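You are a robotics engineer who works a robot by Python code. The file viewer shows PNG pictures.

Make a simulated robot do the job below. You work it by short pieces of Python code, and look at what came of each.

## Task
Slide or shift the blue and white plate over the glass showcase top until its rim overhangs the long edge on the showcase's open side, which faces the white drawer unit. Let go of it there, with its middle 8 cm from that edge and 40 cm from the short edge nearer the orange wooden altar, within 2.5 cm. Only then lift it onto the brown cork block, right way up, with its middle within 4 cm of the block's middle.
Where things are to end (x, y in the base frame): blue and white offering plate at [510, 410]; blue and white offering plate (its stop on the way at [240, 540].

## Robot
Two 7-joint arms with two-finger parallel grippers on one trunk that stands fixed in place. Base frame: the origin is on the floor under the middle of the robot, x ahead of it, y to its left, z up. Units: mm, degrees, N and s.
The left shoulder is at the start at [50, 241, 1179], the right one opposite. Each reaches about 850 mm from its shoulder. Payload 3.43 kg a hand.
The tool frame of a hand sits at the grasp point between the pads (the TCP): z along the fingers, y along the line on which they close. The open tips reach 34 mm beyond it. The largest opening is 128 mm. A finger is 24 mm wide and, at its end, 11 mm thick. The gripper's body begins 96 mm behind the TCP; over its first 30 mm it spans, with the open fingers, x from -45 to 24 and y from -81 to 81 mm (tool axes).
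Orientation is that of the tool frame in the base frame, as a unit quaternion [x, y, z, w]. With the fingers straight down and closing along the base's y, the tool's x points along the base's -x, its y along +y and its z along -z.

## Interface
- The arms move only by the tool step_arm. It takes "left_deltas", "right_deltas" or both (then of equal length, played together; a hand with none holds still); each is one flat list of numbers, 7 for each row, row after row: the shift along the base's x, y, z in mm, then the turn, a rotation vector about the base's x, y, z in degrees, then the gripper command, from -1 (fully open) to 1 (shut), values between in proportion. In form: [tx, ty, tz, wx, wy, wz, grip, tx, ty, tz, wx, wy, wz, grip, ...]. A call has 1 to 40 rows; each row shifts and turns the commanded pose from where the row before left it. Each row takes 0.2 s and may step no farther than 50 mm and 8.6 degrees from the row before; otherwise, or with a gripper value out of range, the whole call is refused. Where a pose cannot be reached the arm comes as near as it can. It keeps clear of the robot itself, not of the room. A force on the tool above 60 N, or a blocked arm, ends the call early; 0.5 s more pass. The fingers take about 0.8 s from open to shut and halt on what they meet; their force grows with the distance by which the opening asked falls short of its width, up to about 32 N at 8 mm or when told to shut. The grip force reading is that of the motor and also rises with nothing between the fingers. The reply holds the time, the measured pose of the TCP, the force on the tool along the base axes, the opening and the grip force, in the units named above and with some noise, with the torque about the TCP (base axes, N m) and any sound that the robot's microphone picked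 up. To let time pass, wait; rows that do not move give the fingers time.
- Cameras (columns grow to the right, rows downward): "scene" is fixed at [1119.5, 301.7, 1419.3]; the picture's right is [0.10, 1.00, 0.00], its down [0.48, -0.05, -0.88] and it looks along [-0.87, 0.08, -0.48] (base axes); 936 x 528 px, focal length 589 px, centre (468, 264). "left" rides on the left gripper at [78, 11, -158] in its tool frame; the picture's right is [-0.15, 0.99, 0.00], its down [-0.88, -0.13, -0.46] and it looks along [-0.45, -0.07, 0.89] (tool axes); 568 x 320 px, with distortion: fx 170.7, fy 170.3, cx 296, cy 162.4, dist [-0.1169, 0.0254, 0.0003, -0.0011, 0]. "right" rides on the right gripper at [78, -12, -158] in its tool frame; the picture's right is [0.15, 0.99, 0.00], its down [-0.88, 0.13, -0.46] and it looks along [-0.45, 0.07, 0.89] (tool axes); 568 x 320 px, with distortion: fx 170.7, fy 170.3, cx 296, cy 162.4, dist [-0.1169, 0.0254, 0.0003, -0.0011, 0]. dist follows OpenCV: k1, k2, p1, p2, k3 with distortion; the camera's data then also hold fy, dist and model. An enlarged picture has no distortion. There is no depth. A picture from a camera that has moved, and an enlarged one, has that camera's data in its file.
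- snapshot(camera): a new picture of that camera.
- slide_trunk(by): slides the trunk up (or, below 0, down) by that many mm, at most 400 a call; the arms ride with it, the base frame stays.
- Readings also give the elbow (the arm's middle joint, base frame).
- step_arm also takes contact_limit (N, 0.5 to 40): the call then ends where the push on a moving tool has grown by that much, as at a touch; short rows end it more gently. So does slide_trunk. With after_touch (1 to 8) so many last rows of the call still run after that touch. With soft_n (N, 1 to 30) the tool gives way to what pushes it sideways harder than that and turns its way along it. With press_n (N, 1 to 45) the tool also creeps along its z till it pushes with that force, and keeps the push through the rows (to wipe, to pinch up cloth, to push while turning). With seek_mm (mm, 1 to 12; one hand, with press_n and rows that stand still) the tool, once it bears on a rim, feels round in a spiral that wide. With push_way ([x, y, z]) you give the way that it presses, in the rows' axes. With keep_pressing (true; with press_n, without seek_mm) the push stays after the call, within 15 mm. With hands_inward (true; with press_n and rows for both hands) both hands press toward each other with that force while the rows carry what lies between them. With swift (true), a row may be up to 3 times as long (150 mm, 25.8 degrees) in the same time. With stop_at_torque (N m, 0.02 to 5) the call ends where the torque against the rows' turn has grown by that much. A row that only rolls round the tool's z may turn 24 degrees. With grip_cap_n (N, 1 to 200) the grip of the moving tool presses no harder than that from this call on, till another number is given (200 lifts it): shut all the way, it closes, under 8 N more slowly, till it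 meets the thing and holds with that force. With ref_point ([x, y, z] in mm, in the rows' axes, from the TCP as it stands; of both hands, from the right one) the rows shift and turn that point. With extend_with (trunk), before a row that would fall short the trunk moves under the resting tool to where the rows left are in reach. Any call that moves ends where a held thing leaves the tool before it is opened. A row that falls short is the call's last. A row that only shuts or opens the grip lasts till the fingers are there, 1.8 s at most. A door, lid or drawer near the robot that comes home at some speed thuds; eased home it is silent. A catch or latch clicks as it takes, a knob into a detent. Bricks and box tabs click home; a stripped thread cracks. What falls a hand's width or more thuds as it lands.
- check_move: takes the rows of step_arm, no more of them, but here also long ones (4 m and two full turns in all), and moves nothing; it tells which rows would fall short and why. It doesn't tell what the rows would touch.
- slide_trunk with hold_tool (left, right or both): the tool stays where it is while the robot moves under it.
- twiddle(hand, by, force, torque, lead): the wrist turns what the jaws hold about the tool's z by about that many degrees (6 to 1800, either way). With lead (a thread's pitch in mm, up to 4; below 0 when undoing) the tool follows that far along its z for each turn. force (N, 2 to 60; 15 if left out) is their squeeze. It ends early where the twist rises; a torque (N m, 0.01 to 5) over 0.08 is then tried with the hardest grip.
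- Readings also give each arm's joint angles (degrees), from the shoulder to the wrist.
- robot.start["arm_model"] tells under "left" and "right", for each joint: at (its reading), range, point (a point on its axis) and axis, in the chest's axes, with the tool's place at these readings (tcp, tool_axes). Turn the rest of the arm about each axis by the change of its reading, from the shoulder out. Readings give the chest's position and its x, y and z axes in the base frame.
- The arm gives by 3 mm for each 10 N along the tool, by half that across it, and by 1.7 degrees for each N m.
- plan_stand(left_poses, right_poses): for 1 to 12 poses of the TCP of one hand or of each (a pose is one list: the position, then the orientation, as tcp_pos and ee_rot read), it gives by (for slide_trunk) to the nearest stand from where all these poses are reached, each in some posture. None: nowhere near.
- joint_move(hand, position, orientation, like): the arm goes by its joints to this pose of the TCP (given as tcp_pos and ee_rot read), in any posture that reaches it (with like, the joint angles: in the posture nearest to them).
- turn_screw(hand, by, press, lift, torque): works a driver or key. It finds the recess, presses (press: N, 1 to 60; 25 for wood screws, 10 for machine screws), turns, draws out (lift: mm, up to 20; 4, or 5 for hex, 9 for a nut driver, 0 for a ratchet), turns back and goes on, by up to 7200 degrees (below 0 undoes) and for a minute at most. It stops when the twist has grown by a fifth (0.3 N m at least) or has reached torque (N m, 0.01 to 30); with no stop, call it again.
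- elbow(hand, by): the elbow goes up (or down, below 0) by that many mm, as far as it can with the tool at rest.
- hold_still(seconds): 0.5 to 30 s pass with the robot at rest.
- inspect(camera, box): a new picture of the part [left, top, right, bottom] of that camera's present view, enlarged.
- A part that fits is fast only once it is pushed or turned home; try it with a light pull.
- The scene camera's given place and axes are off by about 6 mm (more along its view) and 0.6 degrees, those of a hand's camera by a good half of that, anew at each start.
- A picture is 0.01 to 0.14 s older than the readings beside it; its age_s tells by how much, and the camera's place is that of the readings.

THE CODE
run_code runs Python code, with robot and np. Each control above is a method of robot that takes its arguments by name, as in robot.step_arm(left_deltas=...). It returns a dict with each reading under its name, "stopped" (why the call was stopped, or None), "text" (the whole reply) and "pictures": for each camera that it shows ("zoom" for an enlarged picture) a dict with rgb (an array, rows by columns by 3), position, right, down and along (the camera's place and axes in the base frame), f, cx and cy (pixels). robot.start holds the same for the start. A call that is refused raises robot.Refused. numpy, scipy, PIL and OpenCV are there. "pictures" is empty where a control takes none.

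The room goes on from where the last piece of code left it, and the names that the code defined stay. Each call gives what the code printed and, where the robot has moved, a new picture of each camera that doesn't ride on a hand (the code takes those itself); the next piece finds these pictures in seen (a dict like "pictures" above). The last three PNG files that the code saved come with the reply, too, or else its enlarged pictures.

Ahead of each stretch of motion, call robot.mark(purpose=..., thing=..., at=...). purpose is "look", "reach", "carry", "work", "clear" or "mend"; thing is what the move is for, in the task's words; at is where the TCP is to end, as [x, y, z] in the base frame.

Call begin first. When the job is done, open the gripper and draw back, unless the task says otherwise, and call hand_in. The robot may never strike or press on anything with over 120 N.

Request:
begin()

```text
The code runs in /workdir/runs/start0.
time_s: 0.0
left_tcp_pos: [169.9, 602.4, 1171.9]
left_ee_rot: [0.0, 1.0, 0.001, 0.0]
left_force: [-0.3, -0.5, 0.4]
left_wrist_torque: [-0.02, -0.02, 0.01]
left_opening: 128.1
left_gripper_force: 0.1
left_joint angles: [126.6, 12.9, 69.5, 94.2, 53.5, 96.5, 64.1]
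left_elbow: [288.1, 328.9, 1363.6]
right_tcp_pos: [303.5, 38.3, 1184.3]
right_ee_rot: [0.0, 1.0, 0.001, 0.0]
right_force: [0.3, -0.3, 1.4]
right_wrist_torque: [-0.01, -0.03, 0.03]
right_opening: 127.9
right_gripper_force: 0.1
right_joint angles: [117.5, 4.7, -72.3, 93.5, -60.2, 106.0, -82.5]
right_elbow: [323.8, -249.6, 1328.3]
trunk travel left (down, up): [-350.0, 51.0]
chest position: [-0.3, -0.0, 1178.6]
chest axes: [[1.0, 0.0, 0.0], [0.0, 1.0, 0.0], [0.0, 0.0, 1.0]]
at 0 s; pictures: scene
```

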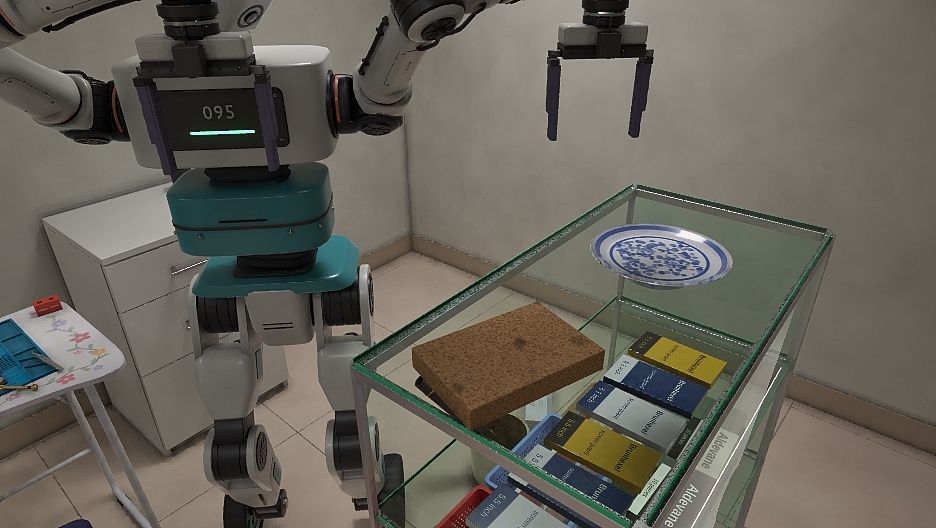

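```python
import json
from PIL import Image
print({k:(v if k not in('pictures','arm_model') else None) for k,v in robot.start.items()})
print(robot.start['arm_model'])
P={}
for c in ['scene','left','right']:
    r=robot.snapshot(camera=c)
    p=r['pictures'][c]; P[c]=p
    print(c,{k:v for k,v in p.items() if k!='rgb'})
    im=Image.fromarray(p['rgb']); 
    if c!='scene': im=im.resize((1136,640),Image.LANCZOS)
    im.save(f'{c}0.png')
```

```text
{'stopped': None, 'text': 'time_s: 0.0\nleft_tcp_pos: [169.9, 602.4, 1171.9]\nleft_ee_rot: [0.0, 1.0, 0.001, 0.0]\nleft_force: [-0.3, -0.5, 0.4]\nleft_wrist_torque: [-0.02, -0.02, 0.01]\nleft_opening: 128.1\nleft_gripper_force: 0.1\nleft_joint angles: [126.6, 12.9, 69.5, 94.2, 53.5, 96.5, 64.1]\nleft_elbow: [288.1, 328.9, 1363.6]\nright_tcp_pos: [303.5, 38.3, 1184.3]\nright_ee_rot: [0.0, 1.0, 0.001, 0.0]\nright_force: [0.3, -0.3, 1.4]\nright_wrist_torque: [-0.01, -0.03, 0.03]\nright_opening: 127.9\nright_gripper_force: 0.1\nright_joint angles: [117.5, 4.7, -72.3, 93.5, -60.2, 106.0, -82.5]\nright_elbow: [323.8, -249.6, 1328.3]\ntrunk travel left (down, up): [-350.0, 51.0]\nchest position: [-0.3, -0.0, 1178.6]\nchest axes: [[1.0, 0.0, 0.0], [0.0, 1.0, 0.0], [0.0, 0.0, 1.0]]', 'time_s': 0.0, 'left_tcp_pos': [169.9, 602.4, 1171.9], 'left_ee_rot': [0.0, 1.0, 0.001, 0.0], 'left_force': [-0.3, -0.5, 0.4], 'left_wrist_torque': [-0.02, -0.02, 0.01], 'left_opening': 128.1, 'left_gripper_force': 0.1, 'left_joint angles': [126.6, 12.9, 69.5, 94.2, 53.5, 96.5, 64.1], 'left_elbow': [288.1, 328.9, 1363.6], 'right_tcp_pos': [303.5, 38.3, 1184.3], 'right_ee_rot': [0.0, 1.0, 0.001, 0.0], 'right_force': [0.3, -0.3, 1.4], 'right_wrist_torque': [-0.01, -0.03, 0.03], 'right_opening': 127.9, 'right_gripper_force': 0.1, 'right_joint angles': [117.5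, 4.7, -72.3, 93.5, -60.2, 106.0, -82.5], 'right_elbow': [323.8, -249.6, 1328.3], 'trunk travel left (down, up)': [-350.0, 51.0], 'chest position': [-0.3, -0.0, 1178.6], 'chest axes': [[1.0, 0.0, 0.0], [0.0, 1.0, 0.0], [0.0, 0.0, 1.0]], 'pictures': None, 'arm_model': None}
{'left': {'at': [126.61, 12.92, 69.49, 94.24, 53.52, 96.48, 64.14], 'range': [[-66.0, 170.0], [-23.0, 147.0], [-147.0, 147.0], [2.0, 144.0], [-164.0, 164.0], [-115.0, 115.0], [-172.0, 172.0]], 'point': [[50.0, 176.7, 0.0], [50.0, 241.1, 0.0], [122.8, 261.9, 54.1], [285.0, 328.7, 183.3], [258.4, 420.4, 206.0], [169.9, 602.7, 229.0], [169.9, 602.7, 174.0]], 'axis': [[0.0, -1.0, 0.0], [-0.5964, 0.0, 0.8027], [-0.7824, -0.2236, -0.5813], [-0.4957, -0.3415, 0.7985], [0.4338, -0.8939, -0.1129], [-0.8997, -0.4366, -0.0006], [-0.0004, -0.0004, 1.0]], 'slides': [False, False, False, False, False, False, False], 'tcp': [170.0, 602.8, -7.0], 'tool_axes': [[-1.0, -0.0005, -0.0004], [-0.0005, 1.0, 0.0004], [0.0004, 0.0004, -1.0]]}, 'right': {'at': [117.5, 4.66, -72.32, 93.51, -60.17, 106.04, -82.48], 'range': [[-66.0, 170.0], [-23.0, 147.0], [-147.0, 147.0], [2.0, 144.0], [-164.0, 164.0], [-115.0, 115.0], [-172.0, 172.0]], 'point': [[50.0, -176.8, 0.0], [50.0, -241.2, 0.0], [132.2, -248.7, 42.8], [322.6, -247.3, 148.8], [328.1, -156.3, 184.8], [302.5, 38.1, 241.2], [302.5, 38.1, 186.2]], 'axis': [[0.0, -1.0, 0.0], [0.4617, 0.0, -0.887], [0.8841, -0.0812, 0.4602], [-0.4617, -0.3028, 0.8337], [-0.1257, 0.9528, 0.2764], [-0.9914, -0.1308, 0.0], [-0.0001, 0.0001, -1.0]], 'slides': [False, False, False, False, False, False, False], 'tcp': [302.5, 38.1, 5.2], 'tool_axes': [[-1.0, 0.0, 0.0001], [0.0, 1.0, 0.0001], [-0.0001, 0.0001, -1.0]]}}
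scene {'position': array([1119.5,  301.7, 1419.3]), 'right': array([0.0964, 0.9953, 0.    ]), 'down': array([ 0.4777, -0.0463, -0.8773]), 'along': array([-0.8732,  0.0846, -0.4799]), 'f': 589.4, 'cx': 468.0, 'cy': 264.0, 'age_s': 0.044}
left {'position': array([  93.6,  613.3, 1329.9]), 'right': array([ 1.465e-01,  9.892e-01, -1.000e-04]), 'down': array([ 0.8801, -0.1303,  0.4565]), 'along': array([ 0.4516, -0.067 , -0.8897]), 'f': 170.7, 'cx': 296.0, 'cy': 162.4, 'fy': 170.3, 'dist': array([-0.1169,  0.0254,  0.0003, -0.0011,  0.    ]), 'model': 'radial', 'age_s': 0.029}
right {'position': array([ 224.2,   26.3, 1342.5]), 'right': array([-1.455e-01,  9.893e-01,  2.000e-04]), 'down': array([0.881 , 0.1294, 0.4552]), 'along': array([ 0.4503,  0.0663, -0.8904]), 'f': 170.7, 'cx': 296.0, 'cy': 162.4, 'fy': 170.3, 'dist': array([-0.1169,  0.0254,  0.0003, -0.0011,  0.    ]), 'model': 'radial', 'age_s': 0.043}
at 0 s; pictures: scene0.png, left0.png, right0.png
```

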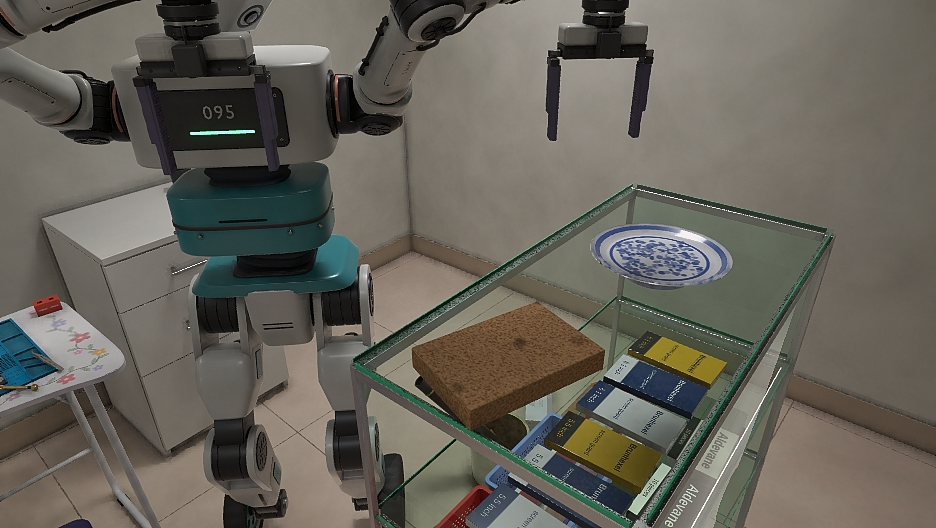

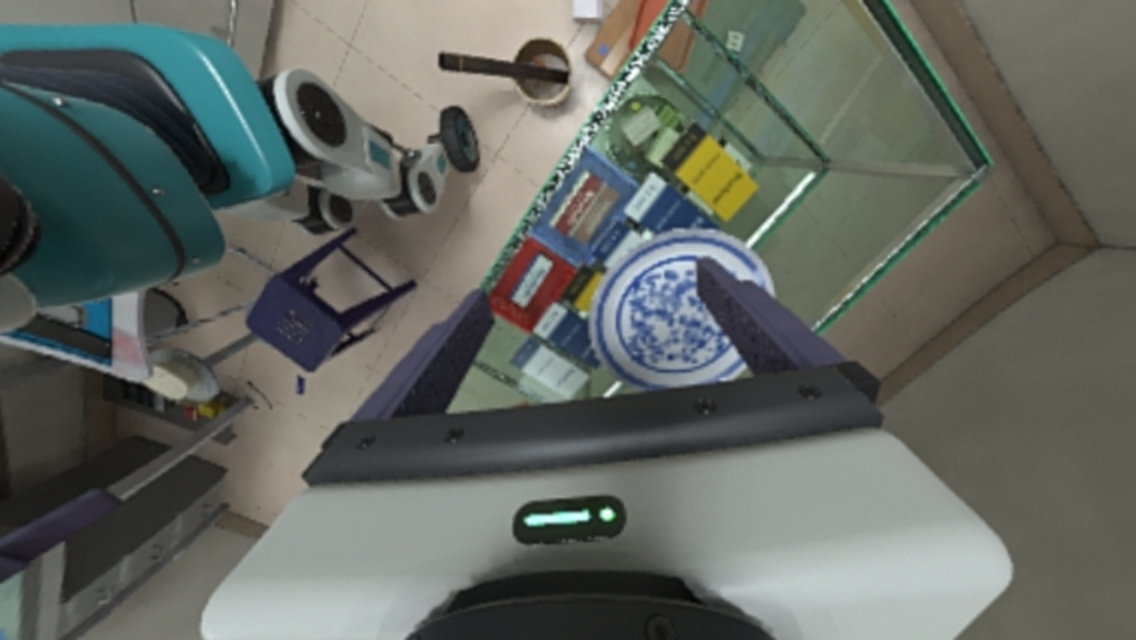

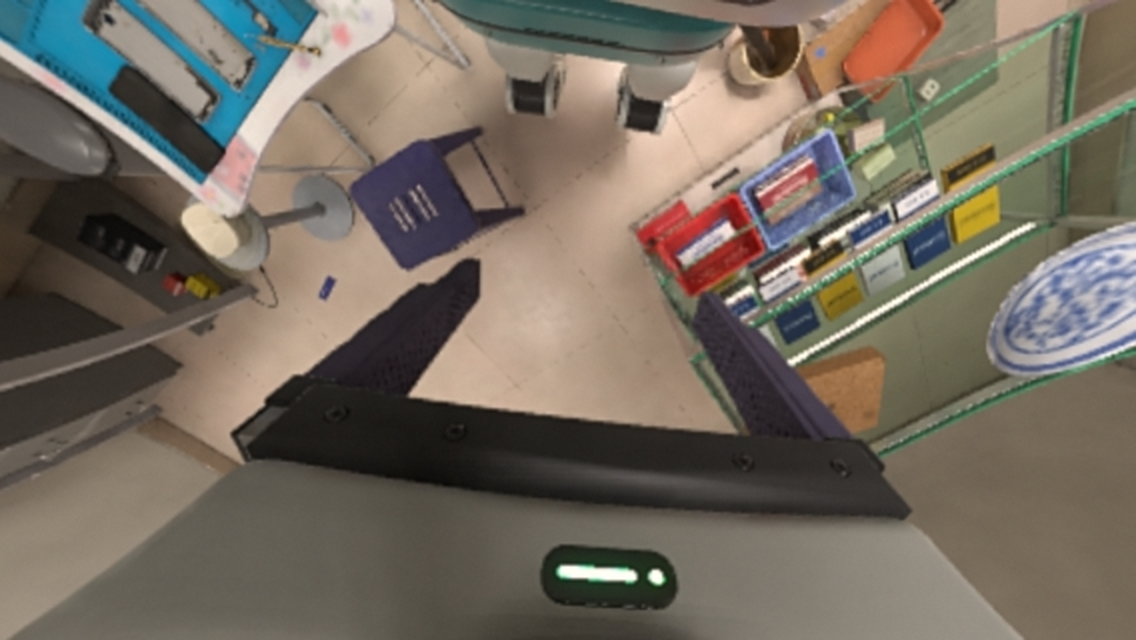

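```python
Z={}
def insp(cam,box,name):
    r=robot.inspect(camera=cam,box=box)
    p=r['pictures']['zoom']; Z[name]=p
    Image.fromarray(p['rgb']).save(name+'.png')
    print(name,p['rgb'].shape,{k:v for k,v in p.items() if k!='rgb'})
    return p
insp('scene',[570,170,850,328],'z_plate')
insp('scene',[340,280,620,438],'z_block')
insp('left',[280,50,510,210],'z_l')
```

```text
z_plate (528, 936, 3) {'position': array([1119.5,  301.7, 1419.3]), 'right': array([0.0964, 0.9953, 0.    ]), 'down': array([ 0.4777, -0.0463, -0.8773]), 'along': array([-0.8732,  0.0846, -0.4799]), 'f': 1969.7, 'cx': -340.7, 'cy': 314.1, 'age_s': 0.044}
z_block (528, 936, 3) {'position': array([1119.5,  301.7, 1419.3]), 'right': array([0.0964, 0.9953, 0.    ]), 'down': array([ 0.4777, -0.0463, -0.8773]), 'along': array([-0.8732,  0.0846, -0.4799]), 'f': 1969.7, 'cx': 427.9, 'cy': -53.5, 'age_s': 0.044}
z_l (319, 568, 3) {'position': array([  93.6,  613.3, 1329.9]), 'right': array([ 1.465e-01,  9.892e-01, -1.000e-04]), 'down': array([ 0.8801, -0.1303,  0.4565]), 'along': array([ 0.4516, -0.067 , -0.8897]), 'f': 293.6, 'cx': 84.6, 'cy': 224.0, 'age_s': 0.029}
at 0 s; pictures: z_plate.png, z_block.png, z_l.png
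```

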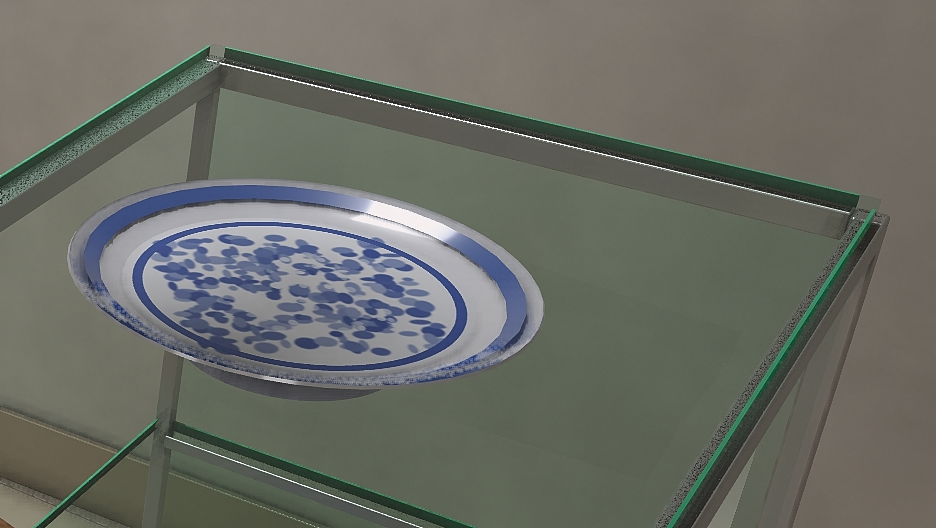

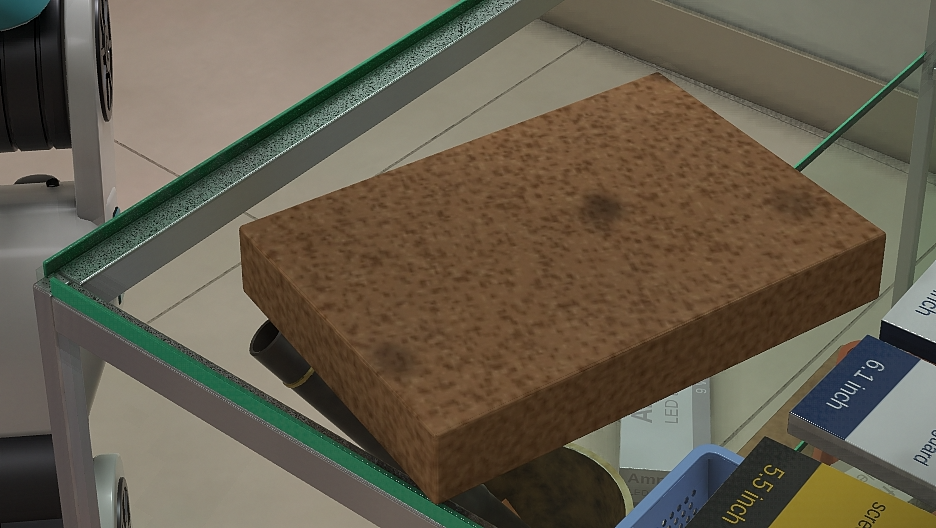

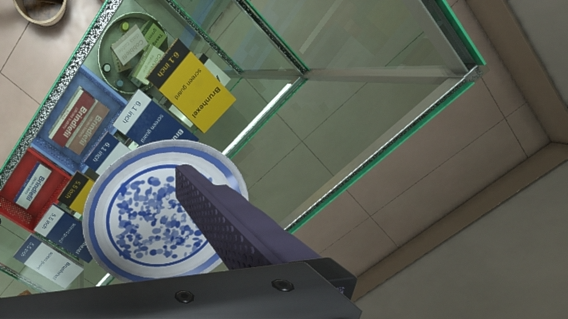

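```python
import cv2
def ray(p,u,v):
    if p.get('dist') is not None:
        K=np.array([[p['f'],0,p['cx']],[0,p['fy'],p['cy']],[0,0,1]])
        x,y=cv2.undistortPointsIter(np.array([[[u,v]]],float),K,np.array(p['dist']),None,None,(3,100,1e-9))[0,0]
    else:
        x=(u-p['cx'])/p['f']; y=(v-p['cy'])/p['f']
    d=np.array(p['right'])*x+np.array(p['down'])*y+np.array(p['along'])
    return np.array(p['position'],float),d/np.linalg.norm(d)
def onz(p,u,v,z):
    o,d=ray(p,u,v); return o+d*(z-o[2])/d[2]
def tri(*obs):
    A=np.zeros((3,3));b=np.zeros(3);rs=[]
    for p,u,v in obs:
        o,d=ray(p,u,v);M=np.eye(3)-np.outer(d,d);A+=M;b+=M@o;rs.append((o,M))
    X=np.linalg.solve(A,b)
    return X,[round(float(np.linalg.norm(M@(X-o))),1) for o,M in rs]
def proj(p,X):
    X=np.atleast_2d(np.array(X,float))-np.array(p['position'])
    c=np.stack([X@np.array(p['right']),X@np.array(p['down']),X@np.array(p['along'])],1)
    x=c[:,0]/c[:,2];y=c[:,1]/c[:,2]
    if p.get('dist') is not None:
        k1,k2,p1,p2,k3=p['dist'];r2=x*x+y*y;s=1+k1*r2+k2*r2*r2
        x,y=x*s+2*p1*x*y+p2*(r2+2*x*x),y*s+p1*(r2+2*y*y)+2*p2*x*y
        return np.stack([x*p['f']+p['cx'],y*p['fy']+p['cy']],1)
    return np.stack([x*p['f']+p['cx'],y*p['f']+p['cy']],1)
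np.set_printoptions(precision=1,suppress=True)
print(tri((Z['z_plate'],878,199),(Z['z_l'],484,64)))
for z in [880,900,920,940,960]:
    print(z,onz(Z['z_plate'],217,44,z),onz(Z['z_plate'],878,199,z),onz(Z['z_block'],43,262,z))
insp('left',[280,100,400,200],'z_l2')
insp('right',[380,90,568,240],'z_r')
insp('scene',[580,205,745,298],'z_plate2')
```

```text
(array([ 156. , 1102.6,  924.5]), [5.7, 5.7])
880 [-247.4  860.7  880. ] [  60.8 1186.4  880. ] [410.6 199.7 880. ]
900 [-196.7  840.   900. ] [ 100.  1153.5  900. ] [436.9 203.5 900. ]
920 [-146.   819.3  920. ] [ 139.3 1120.7  920. ] [463.2 207.3 920. ]
940 [-95.3 798.5 940. ] [ 178.6 1087.9  940. ] [489.5 211.1 940. ]
960 [-44.6 777.8 960. ] [ 217.8 1055.1  960. ] [515.8 214.9 960. ]
z_l2 (319, 568, 3) {'position': array([  93.6,  613.3, 1329.9]), 'right': array([ 0.1,  1. , -0. ]), 'down': array([ 0.9, -0.1,  0.5]), 'along': array([ 0.5, -0.1, -0.9]), 'f': 512.2, 'cx': 142.0, 'cy': 200.0, 'age_s': 0.029}
z_r (319, 568, 3) {'position': array([ 224.2,   26.3, 1342.5]), 'right': array([-0.1,  1. ,  0. ]), 'down': array([0.9, 0.1, 0.5]), 'along': array([ 0.5,  0.1, -0.9]), 'f': 315.9, 'cx': -81.6, 'cy': 154.1, 'age_s': 0.043}
z_plate2 (528, 936, 3) {'position': array([1119.5,  301.7, 1419.3]), 'right': array([0.1, 1. , 0. ]), 'down': array([ 0.5, -0. , -0.9]), 'along': array([-0.9,  0.1, -0.5]), 'f': 3343.5, 'cx': -635.3, 'cy': 334.9, 'age_s': 0.044}
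at 0 s; pictures: z_l2.png, z_r.png, z_plate2.png
```

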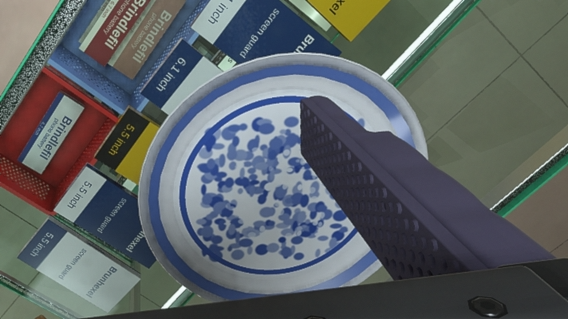

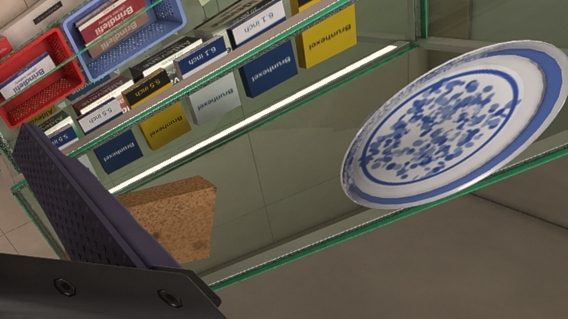

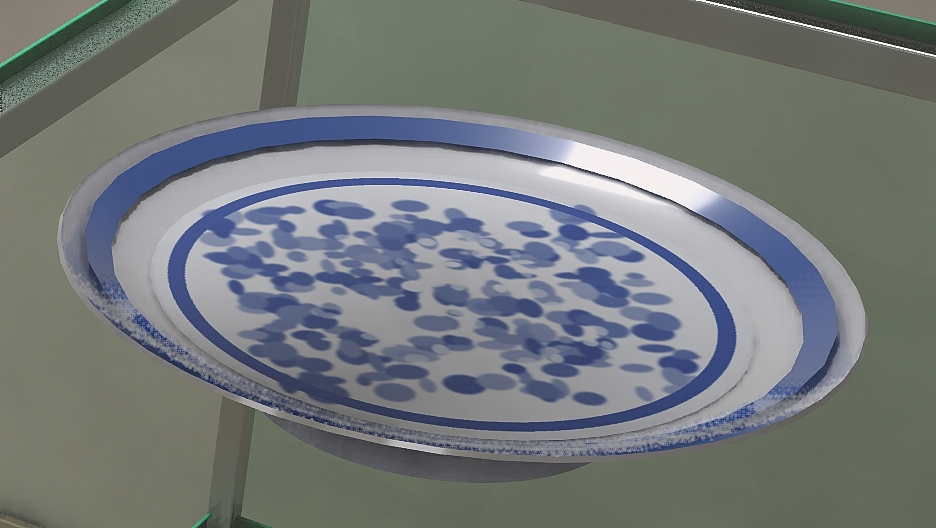

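```python
from scipy.optimize import least_squares
np.set_printoptions(precision=2,suppress=True)
def fitc(obs,x0,fixz=None):
    def res(x):
        out=[]
        for p,pts in obs:
            th=np.linspace(0,2*np.pi,1440)
            z=x[2] if fixz is None else fixz
            C=np.stack([x[0]+x[3]*np.cos(th),x[1]+x[3]*np.sin(th),np.full_like(th,z)],1)
            q=proj(p,C)
            dist=np.linalg.norm(np.array(p['position'])-np.array([x[0],x[1],z]))
            for u in pts:
                d=np.linalg.norm(q-np.array(u),axis=1); i=min(max(d.argmin(),1),1438)
                t=q[i+1]-q[i-1]; t/=np.linalg.norm(t); n=np.array([t[1],-t[0]])
                out.append((np.array(u)-q[i])@n*dist/p['f'])
        return np.array(out)
    s=least_squares(res,x0,diff_step=1e-4)
    return s.x,np.round(np.sqrt(np.mean(s.fun**2)),2)
rimS=[(57,240),(70,200),(120,158),(200,123),(300,107),(400,106),(500,118),(600,138),(700,171),(800,225),(850,275),(866,322),(850,372),(800,413),(700,449),(600,461),(500,460),(400,447),(300,421),(200,380),(100,317)]
rimL=[(139,195),(148,150),(180,105),(230,68),(300,52),(360,66),(400,93),(425,140),(150,248),(180,283)]
rimR=[(341,180),(352,143),(385,102),(440,64),(500,43),(540,41),(565,55),(550,118),(500,163),(440,197),(385,209),(350,199)]
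print(fitc([(Z['z_plate2'],rimS),(Z['z_l2'],rimL)],[250,700,960,110]))
print(fitc([(Z['z_plate2'],rimS),(Z['z_r'],rimR)],[250,700,960,110]))
print(fitc([(Z['z_l2'],rimL),(Z['z_r'],rimR)],[250,700,960,110]))
print(fitc([(Z['z_plate2'],rimS),(Z['z_l2'],rimL),(Z['z_r'],rimR)],[250,700,960,110]))
insp('scene',[535,40,665,150],'z_lf')
insp('scene',[120,60,300,190],'z_rf')
insp('right',[470,0,568,70],'z_r2')
```

```text
(array([291.88, 696.97, 971.17, 112.53]), np.float64(1.71))
(array([285.97, 708.28, 974.5 , 114.02]), np.float64(6.59))
(array([284.19, 691.74, 985.47, 110.53]), np.float64(2.32))
(array([287.17, 701.31, 978.04, 113.15]), np.float64(7.32))
z_lf (528, 936, 3) {'position': array([1119.5,  301.7, 1419.3]), 'right': array([0.1, 1. , 0. ]), 'down': array([ 0.48, -0.05, -0.88]), 'along': array([-0.87,  0.08, -0.48]), 'f': 2829.1, 'cx': -165.6, 'cy': 1075.2, 'age_s': 0.044}
z_rf (528, 936, 3) {'position': array([1119.5,  301.7, 1419.3]), 'right': array([0.1, 1. , 0. ]), 'down': array([ 0.48, -0.05, -0.88]), 'along': array([-0.87,  0.08, -0.48]), 'f': 2393.9, 'cx': 1515.9, 'cy': 828.6, 'age_s': 0.044}
z_r2 (319, 568, 3) {'position': array([ 224.2,   26.3, 1342.5]), 'right': array([-0.15,  0.99,  0.  ]), 'down': array([0.88, 0.13, 0.46]), 'along': array([ 0.45,  0.07, -0.89]), 'f': 639.8, 'cx': -660.2, 'cy': 706.1, 'age_s': 0.043}
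at 0 s; pictures: z_lf.png, z_rf.png, z_r2.png
```

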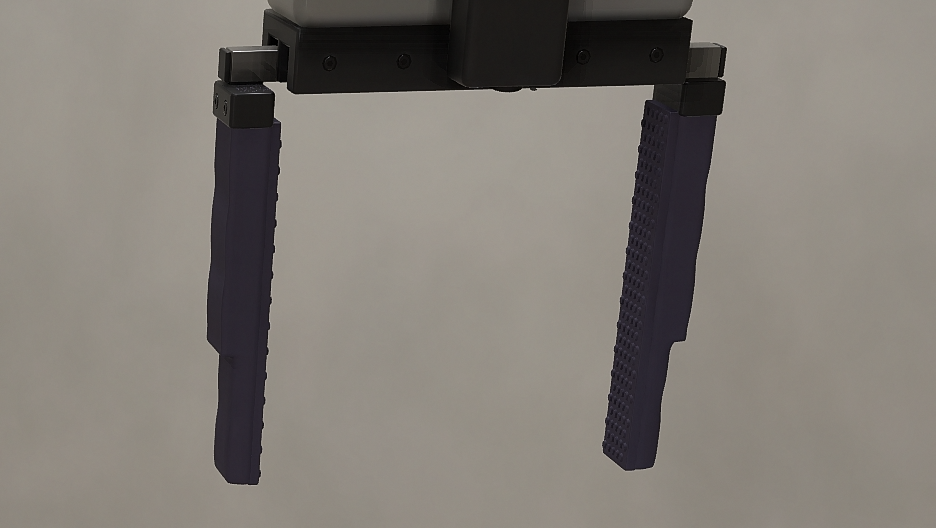

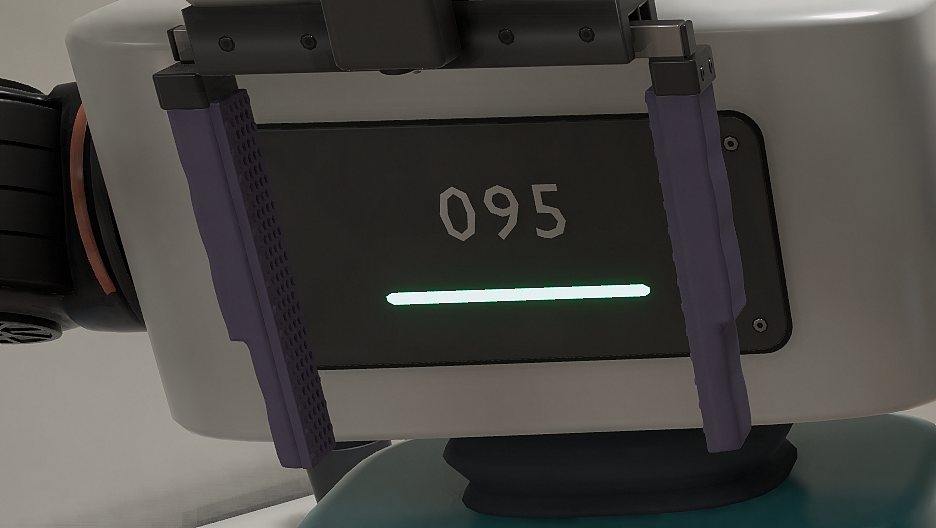

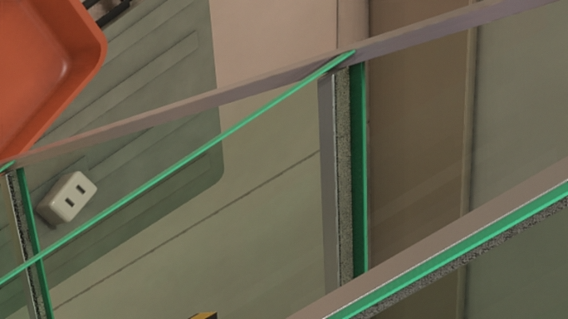

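```python
L=np.array([169.9,602.4,1171.9]);R=np.array([303.5,38.3,1184.3])
for nm,T in (('z_lf',L),('z_rf',R)):
    for s in(-1,1):
        print(nm,s,proj(Z[nm],[T+[12,s*64,-34],T+[-12,s*64,-34],T+[12,s*75,-34]]).round(0).tolist())
print(proj(Z['z_rf'],[[0,0,1178.6]]))
for z in [920,925,930,935]:
    A=onz(Z['z_plate'],217,44,z);B=onz(Z['z_plate'],878,199,z);C=onz(Z['z_block'],43,262,z)
    u=(C-A)/np.linalg.norm(C-A); v=(B-A)/np.linalg.norm(B-A)
    print(z,A,B,C,np.linalg.norm(C-A),np.linalg.norm(B-A),np.degrees(np.arccos(u@v)),A+400*u+80*v)
for z in [950,960,970]:
    c=[onz(Z['z_block'],*q,z) for q in[(240,228),(659,72),(885,233),(438,437)]]
    print(z,np.mean(c,0),[round(np.linalg.norm(c[i]-c[i-1])) for i in range(4)],c)
insp('left',[270,30,400,160],'z_l3')
insp('right',[330,130,460,240],'z_r3')
```

```text
z_lf -1 [[256.0, 459.0], [241.0, 440.0], [225.0, 460.0]]
z_lf 1 [[618.0, 449.0], [595.0, 430.0], [648.0, 448.0]]
z_rf -1 [[314.0, 433.0], [338.0, 409.0], [280.0, 434.0]]
z_rf 1 [[705.0, 420.0], [718.0, 398.0], [738.0, 419.0]]
[[600.53 134.22]]
920 [-145.99  819.27  920.  ] [ 139.3  1120.74  920.  ] [463.19 207.29 920.  ] 863.4917166780075 415.05999054165653 91.71011665926531 [191.19 593.89 920.  ]
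925 [-133.32  814.09  925.  ] [ 149.12 1112.54  925.  ] [469.76 208.24 925.  ] 854.8446936790288 410.9035716497915 91.71011665926534 [203.87 588.7  925.  ]
930 [-120.64  808.91  930.  ] [ 158.94 1104.33  930.  ] [476.33 209.18 930.  ] 846.1976706800501 406.7471527579264 91.71011665926532 [216.54 583.52 930.  ]
935 [-107.97  803.72  935.  ] [ 168.75 1096.13  935.  ] [482.91 210.13 935.  ] 837.5506476810716 402.59073386606116 91.71011665926531 [229.21 578.34 935.  ]
950 [502.1  414.64 950.  ] [141, 211, 140, 210] [array([488.27, 288.55, 950.  ]), array([391.24, 475.5 , 950.  ]), array([515.91, 540.28, 950.  ]), array([612.98, 354.23, 950.  ])]
960 [515.26 412.23 960.  ] [138, 206, 138, 205] [array([501.72, 288.83, 960.  ]), array([406.76, 471.8 , 960.  ]), array([528.77, 535.2 , 960.  ]), array([623.78, 353.11, 960.  ])]
970 [528.41 409.83 970.  ] [135, 202, 135, 201] [array([515.17, 289.11, 970.  ]), array([422.27, 468.09, 970.  ]), array([541.63, 530.11, 970.  ]), array([634.57, 351.99, 970.  ])]
z_l3 (319, 568, 3) {'position': array([  93.6,  613.3, 1329.9]), 'right': array([ 0.15,  0.99, -0.  ]), 'down': array([ 0.88, -0.13,  0.46]), 'along': array([ 0.45, -0.07, -0.89]), 'f': 372.3, 'cx': 187.1, 'cy': 324.3, 'age_s': 0.029}
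z_r3 (319, 568, 3) {'position': array([ 224.2,   26.3, 1342.5]), 'right': array([-0.15,  0.99,  0.  ]), 'down': array([0.88, 0.13, 0.46]), 'along': array([ 0.45,  0.07, -0.89]), 'f': 437.0, 'cx': 1.3, 'cy': 93.2, 'age_s': 0.043}
at 0 s; pictures: z_l3.png, z_r3.png
```

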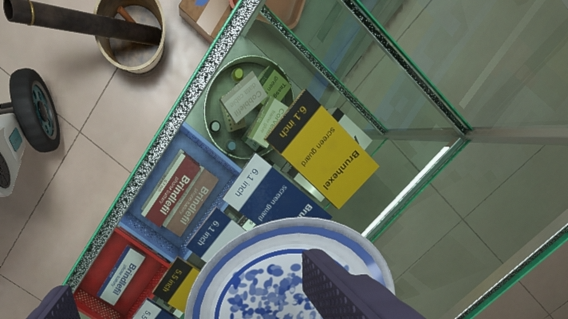

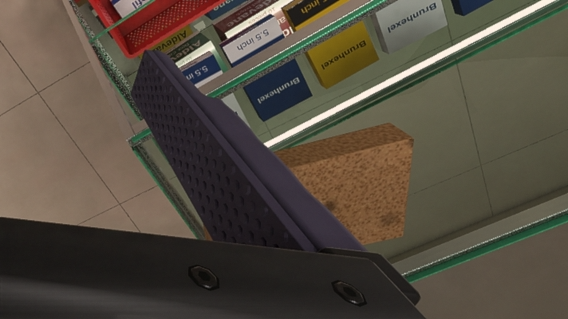

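```python
from scipy.spatial.transform import Rotation as Rot
def adj(p,e):
    q=dict(p); Rm=Rot.from_rotvec(np.radians(e[3:6])).as_matrix()
    q['position']=np.array(p['position'])+e[:3]
    for k in('right','down','along'): q[k]=Rm@np.array(p[k])
    return q
def seg_res(p,A,B,pts):
    q=proj(p,[A,B]); t=q[1]-q[0]; t/=np.linalg.norm(t); n=np.array([t[1],-t[0]])
    return [(np.array(u)-q[0])@n for u in pts]
def circ_res(p,c,r,pts):
    th=np.linspace(0,2*np.pi,1440)
    q=proj(p,np.stack([c[0]+r*np.cos(th),c[1]+r*np.sin(th),np.full_like(th,c[2])],1));out=[]
    for u in pts:
        d=np.linalg.norm(q-np.array(u),axis=1); i=min(max(d.argmin(),1),1438)
        t=q[i+1]-q[i-1]; t/=np.linalg.norm(t); n=np.array([t[1],-t[0]])
        out.append((np.array(u)-q[i])@n)
    return out
def geom(x):
    g={}
    ax,ay,yaw,Ln,W,z=x[18:24]
    u=np.array([np.cos(np.radians(yaw)),np.sin(np.radians(yaw)),0]);v=np.array([-u[1],u[0],0])
    A=np.array([ax,ay,z]);g.update(A=A,B=A+W*v,C=A+Ln*u,D=A+Ln*u+W*v,u=u,v=v)
    g['pc']=x[24:27];g['pr']=x[27]
    bx,by,byaw,bl,bw,bh=x[28:34]
    a=np.array([np.cos(np.radians(byaw)),np.sin(np.radians(byaw)),0]);b=np.array([-a[1],a[0],0]);c=np.array([bx,by,z+bh])
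    g['blk']=[c-a*bl/2-b*bw/2*-1, c+a*bl/2+b*bw/2, c+a*bl/2-b*bw/2, c-a*bl/2-b*bw/2]; g['bh']=bh;g['bc']=c
    return g
def res(x,dbg=False):
    g=geom(x);out={}
    S=lambda n:adj(Z[n],x[0:6]);Lc=lambda n:adj(Z[n],x[6:12]);Rc=lambda n:adj(Z[n],x[12:18])
    out['prior']=np.r_[x[0:3]/5,x[3:6]/.45,x[6:9]/2.5,x[9:12]/.3,x[12:15]/2.5,x[15:18]/.3]
    pr=lambda p,X,u,s:(proj(p,X)-np.array(u)).ravel()/s
    out['lf']=pr(S('z_lf'),[L+[12,-64,-34],L+[12,64,-34],L+[-12,64,-34]],[(259,484),(627,470),(603,454)],5)
    out['rf']=pr(S('z_rf'),[R+[12,-64,-34],R+[12,64,-34],R+[-12,-64,-34]],[(308,468),(708,451),(335,443)],5)
    out['cs']=np.r_[pr(S('z_plate'),[g['A'],g['B']],[(217,43),(880,199)],2),pr(S('z_block'),[g['C']],[(40,263)],3)]
    out['es']=np.r_[seg_res(S('z_plate'),g['A'],g['C'],[(0,175)]),seg_res(S('z_block'),g['A'],g['C'],[(465,0)])]/2
    out['cl']=np.r_[pr(Lc('z_l'),[g['B']],[(486,65)],1.5),np.array(seg_res(Lc('z_l'),g['B'],g['B']+400*g['u'],[(291,233)]))/1.5,np.array(seg_res(Lc('z_l'),g['B'],g['A'],[(444,0)]))/1.5,np.array(seg_res(Lc('z_l3'),g['A'],g['A']+600*g['u'],[(239,0),(64,283)]))/2]
    out['cr']=pr(Rc('z_r3'),[g['C']],[(127,141)],2)
    out['pS']=np.array(circ_res(S('z_plate2'),g['pc'],g['pr'],rimS))/4
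    out['pL']=np.array(circ_res(Lc('z_l2'),g['pc'],g['pr'],rimL))/2
    out['pR']=np.array(circ_res(Rc('z_r'),g['pc'],g['pr'],rimR))/2
    dz=np.array([0,0,g['bh']])
    out['bS']=pr(S('z_block'),g['blk']+[g['blk'][3]-dz,g['blk'][0]-dz,g['blk'][2]-dz],[(239,228),(659,71),(886,233),(438,437),(439,504),(243,291),(880,296)],2)
    out['bR']=pr(Rc('z_r3'),[g['blk'][1],g['blk'][2]],[(414,139),(404,237)],2)
    if dbg: return out
    return np.concatenate(list(out.values()))
x0=np.r_[np.zeros(18),-100,780,-45,850,400,940,290,700,980,112,510,410,117,206,138,28]
s=least_squares(res,x0,x_scale=np.r_[[5,5,5,.5,.5,.5]*3,np.ones(16)*5],loss='soft_l1')
X=s.x;print(X[:18].reshape(3,6));print(X[18:])
for k,v in res(X,True).items():print(k,v.round(1))
g=geom(X);print(g); print('stop',g['A']+400*g['u']+80*g['v'])
```

```text
[[-6.33  2.18  0.52 -0.41  0.45  0.03]
 [-1.54 -0.27  2.92  0.53  0.11 -0.41]
 [ 1.1   1.56 -3.88 -0.19 -0.02 -0.07]]
[-130.47  806.18  -45.05  847.78  408.56  937.75  286.76  695.44  977.61
  111.25  510.    409.98  117.35  204.11  138.56   30.56]
prior [-1.3  0.4  0.1 -0.9  1.   0.1 -0.6 -0.1  1.2  1.8  0.4 -1.4  0.4  0.6
 -1.6 -0.6 -0.1 -0.2]
lf [ 0.5  0.  -0.4  0.2 -0.2 -0.4]
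rf [ 0.9 -0.2 -0.8  0.2  0.4  0.1]
cs [-0.3 -0.1 -0.3 -0.2 -0.4 -0.1]
es [-0.9  0.9]
cl [ 0.8  1.3  0.5  0.1 -0.1 -0. ]
cr [2.4 1.2]
pS [-0.8  0.   0.9 -0.1 -0.2 -0.2  0.3  0.  -0.2 -0.5 -0.6  0.   0.6  0.6
 -0.1 -0.3 -0.6 -0.6 -0.1  0.5 -0.2]
pL [ 0.4 -0.1  0.6 -0.1 -0.1  0.8  0.  -0.1 -0.   0.4]
pR [ 0.2  0.7 -0.1 -0.3  0.1 -0.4 -0.6  0.3  1.  -0.  -0.4 -0.5]
bS [ 0.5 -0.3 -0.4  0.2  0.8 -0.4 -0.2 -0.1 -0.5  0.9  0.6  0.1 -0.3  0.2]
bR [-0.3 -0.9 -0.1 -1.2]
{'A': array([-130.47,  806.18,  937.75]), 'B': array([ 158.69, 1094.8 ,  937.75]), 'C': array([468.44, 206.14, 937.75]), 'D': array([757.6 , 494.77, 937.75]), 'u': array([ 0.71, -0.71,  0.  ]), 'v': array([0.71, 0.71, 0.  ]), 'pc': array([286.76, 695.44, 977.61]), 'pr': np.float64(111.25238081161991), 'blk': [array([495.35, 287.5 , 968.31]), array([401.58, 468.8 , 968.31]), array([524.66, 532.45, 968.31]), array([618.42, 351.15, 968.31])], 'bh': np.float64(30.55729314770522), 'bc': array([510.  , 409.98, 968.31])}
stop [208.73 579.59 937.75]
at 0 s; pictures: none, as the robot has not moved
```

```python
insp('scene',[585,212,675,292],'z_pa')
insp('scene',[650,215,740,295],'z_pb')
insp('right',[485,105,568,195],'z_pc')
```

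```text
z_pa (528, 936, 3) {'position': array([1119.5,  301.7, 1419.3]), 'right': array([0.1, 1. , 0. ]), 'down': array([ 0.48, -0.05, -0.88]), 'along': array([-0.87,  0.08, -0.48]), 'f': 3890.1, 'cx': -601.2, 'cy': 343.2, 'age_s': 0.044}
z_pb (528, 936, 3) {'position': array([1119.5,  301.7, 1419.3]), 'right': array([0.1, 1. , 0. ]), 'down': array([ 0.48, -0.05, -0.88]), 'along': array([-0.87,  0.08, -0.48]), 'f': 3890.1, 'cx': -1030.2, 'cy': 323.4, 'age_s': 0.044}
z_pc (319, 568, 3) {'position': array([ 224.2,   26.3, 1342.5]), 'right': array([-0.15,  0.99,  0.  ]), 'down': array([0.88, 0.13, 0.46]), 'along': array([ 0.45,  0.07, -0.89]), 'f': 522.0, 'cx': -518.1, 'cy': 203.8, 'age_s': 0.043}
at 0 s; pictures: z_pa.png, z_pb.png, z_pc.png
```

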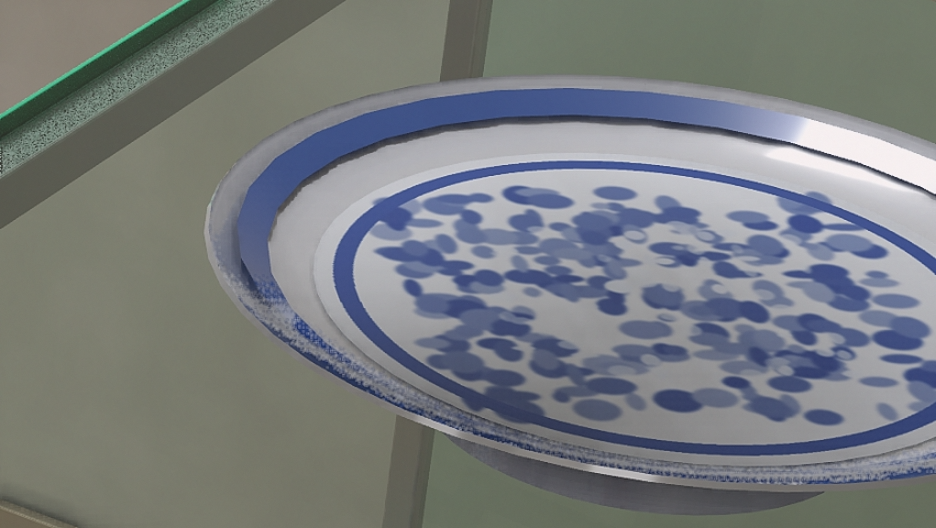

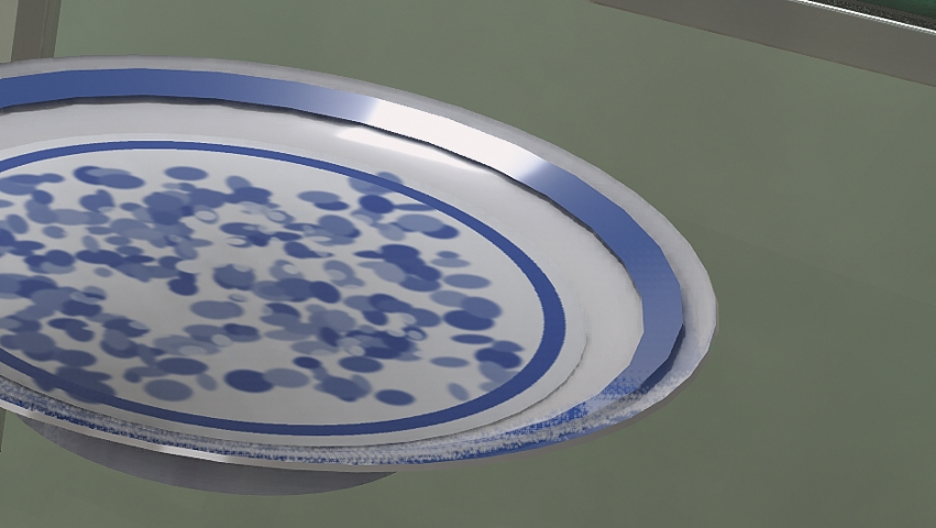

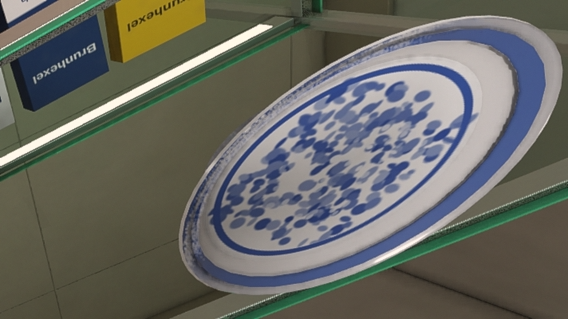

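```python
Image.fromarray(Z['z_l2']['rgb']).crop((120,30,440,319)).resize((1280,1156),Image.LANCZOS).save('a.png')
Image.fromarray(Z['z_pc']['rgb']).resize((1704,957),Image.LANCZOS).save('b.png')
```

```text
at 0 s; pictures: a.png, b.png
```

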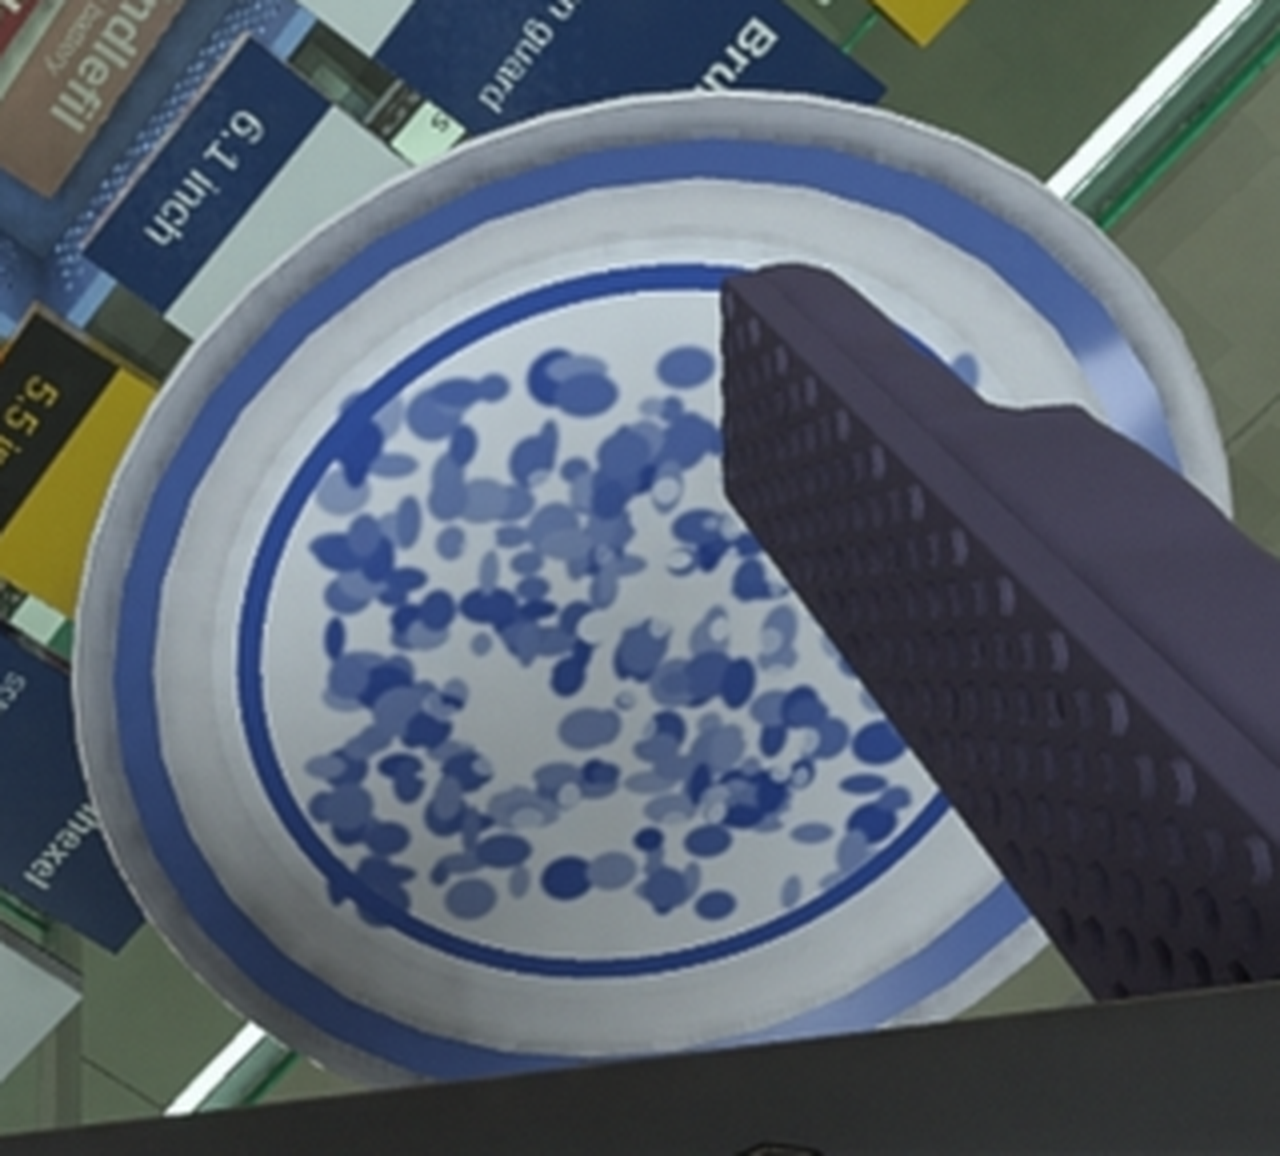

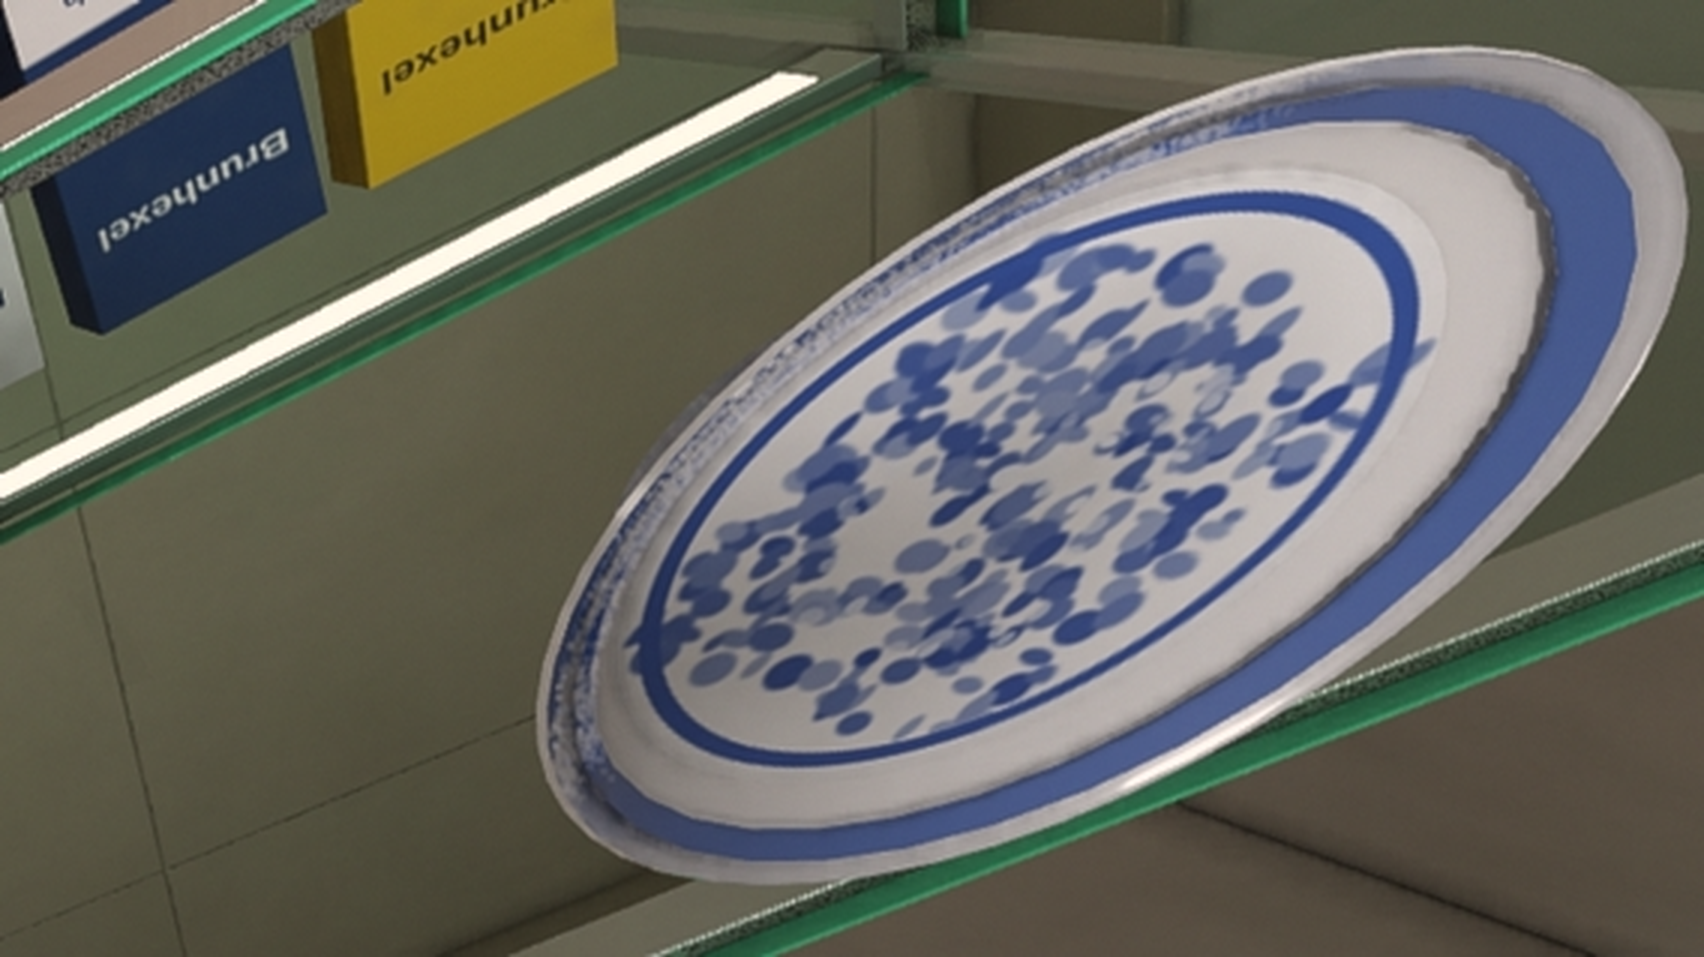

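```python
S=lambda p:adj(p,X[0:6]);Lc=lambda p:adj(p,X[6:12]);Rc=lambda p:adj(p,X[12:18])
la=lambda pts:[(120+(u+.5)/4-.5,30+(v+.5)/4-.5) for u,v in pts]
rb=lambda pts:[((u+.5)/3-.5,(v+.5)/3-.5) for u,v in pts]
def ring(obs,z0,r0,fixz=False):
    f=lambda x:np.concatenate([np.array(circ_res(p,[g['pc'][0],g['pc'][1],z0 if fixz else x[0]],x[1],pts))/p['f']*np.linalg.norm(p['position']-g['pc']) for p,pts in obs])
    s=least_squares(f,[z0,r0]);return s.x,np.sqrt(np.mean(s.fun**2)).round(2)
s2=S(Z['z_plate2']);l2=Lc(Z['z_l2']);r2=Rc(Z['z_pc'])
print('rim',ring([(s2,rimS),(l2,rimL)],977,110))
print('band out',ring([(s2,[(87,240),(400,116),(836,325),(200,135),(700,183)]),(l2,la([(115,680),(710,137),(300,270),(260,1000)])),(r2,rb([(1636,220),(780,860),(1400,585)]))],972,103))
print('band in',ring([(s2,[(111,250),(400,142),(803,325),(200,163),(700,212)]),(l2,la([(156,680),(710,178),(300,325),(300,985)])),(r2,rb([(1555,240),(780,828),(1400,540)]))],968,95))
print('ring out',ring([(s2,[(167,270),(400,178),(736,335),(500,431)]),(l2,la([(238,660),(700,264),(600,979)])),(r2,rb([(1418,295),(810,768),(1240,190),(640,640)]))],960,75))
print('disc',ring([(s2,[(151,270),(400,171),(752,340),(500,439)]),(r2,rb([(1446,285),(1270,172)]))],960,80))
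foot=[(S(Z['z_pb']),[(20,423),(80,461),(160,485),(250,495),(330,490),(394,475)])]
for z in (938,941,945):print('foot',z,ring(foot,z,60,True))
print('foot free',ring(foot,938,60))
print('foot R',ring([(r2,rb([(685,405),(660,440),(720,375)]))],938,60,True))
```

```text
rim (array([977.6 , 111.15]), np.float64(0.55))
band out (array([977.37, 104.67]), np.float64(1.63))
band in (array([973.95,  96.33]), np.float64(1.2))
ring out (array([968.5 ,  79.04]), np.float64(0.54))
disc (array([968.8 ,  83.49]), np.float64(0.73))
foot 938 (array([938.  ,  56.76]), np.float64(0.56))
foot 941 (array([941.,  61.]), np.float64(0.83))
foot 945 (array([945.,  67.]), np.float64(1.26))
foot free (array([937.28,  55.79]), np.float64(0.55))
foot R (array([938.  ,  54.94]), np.float64(0.95))
at 0 s; pictures: none, as the robot has not moved
```

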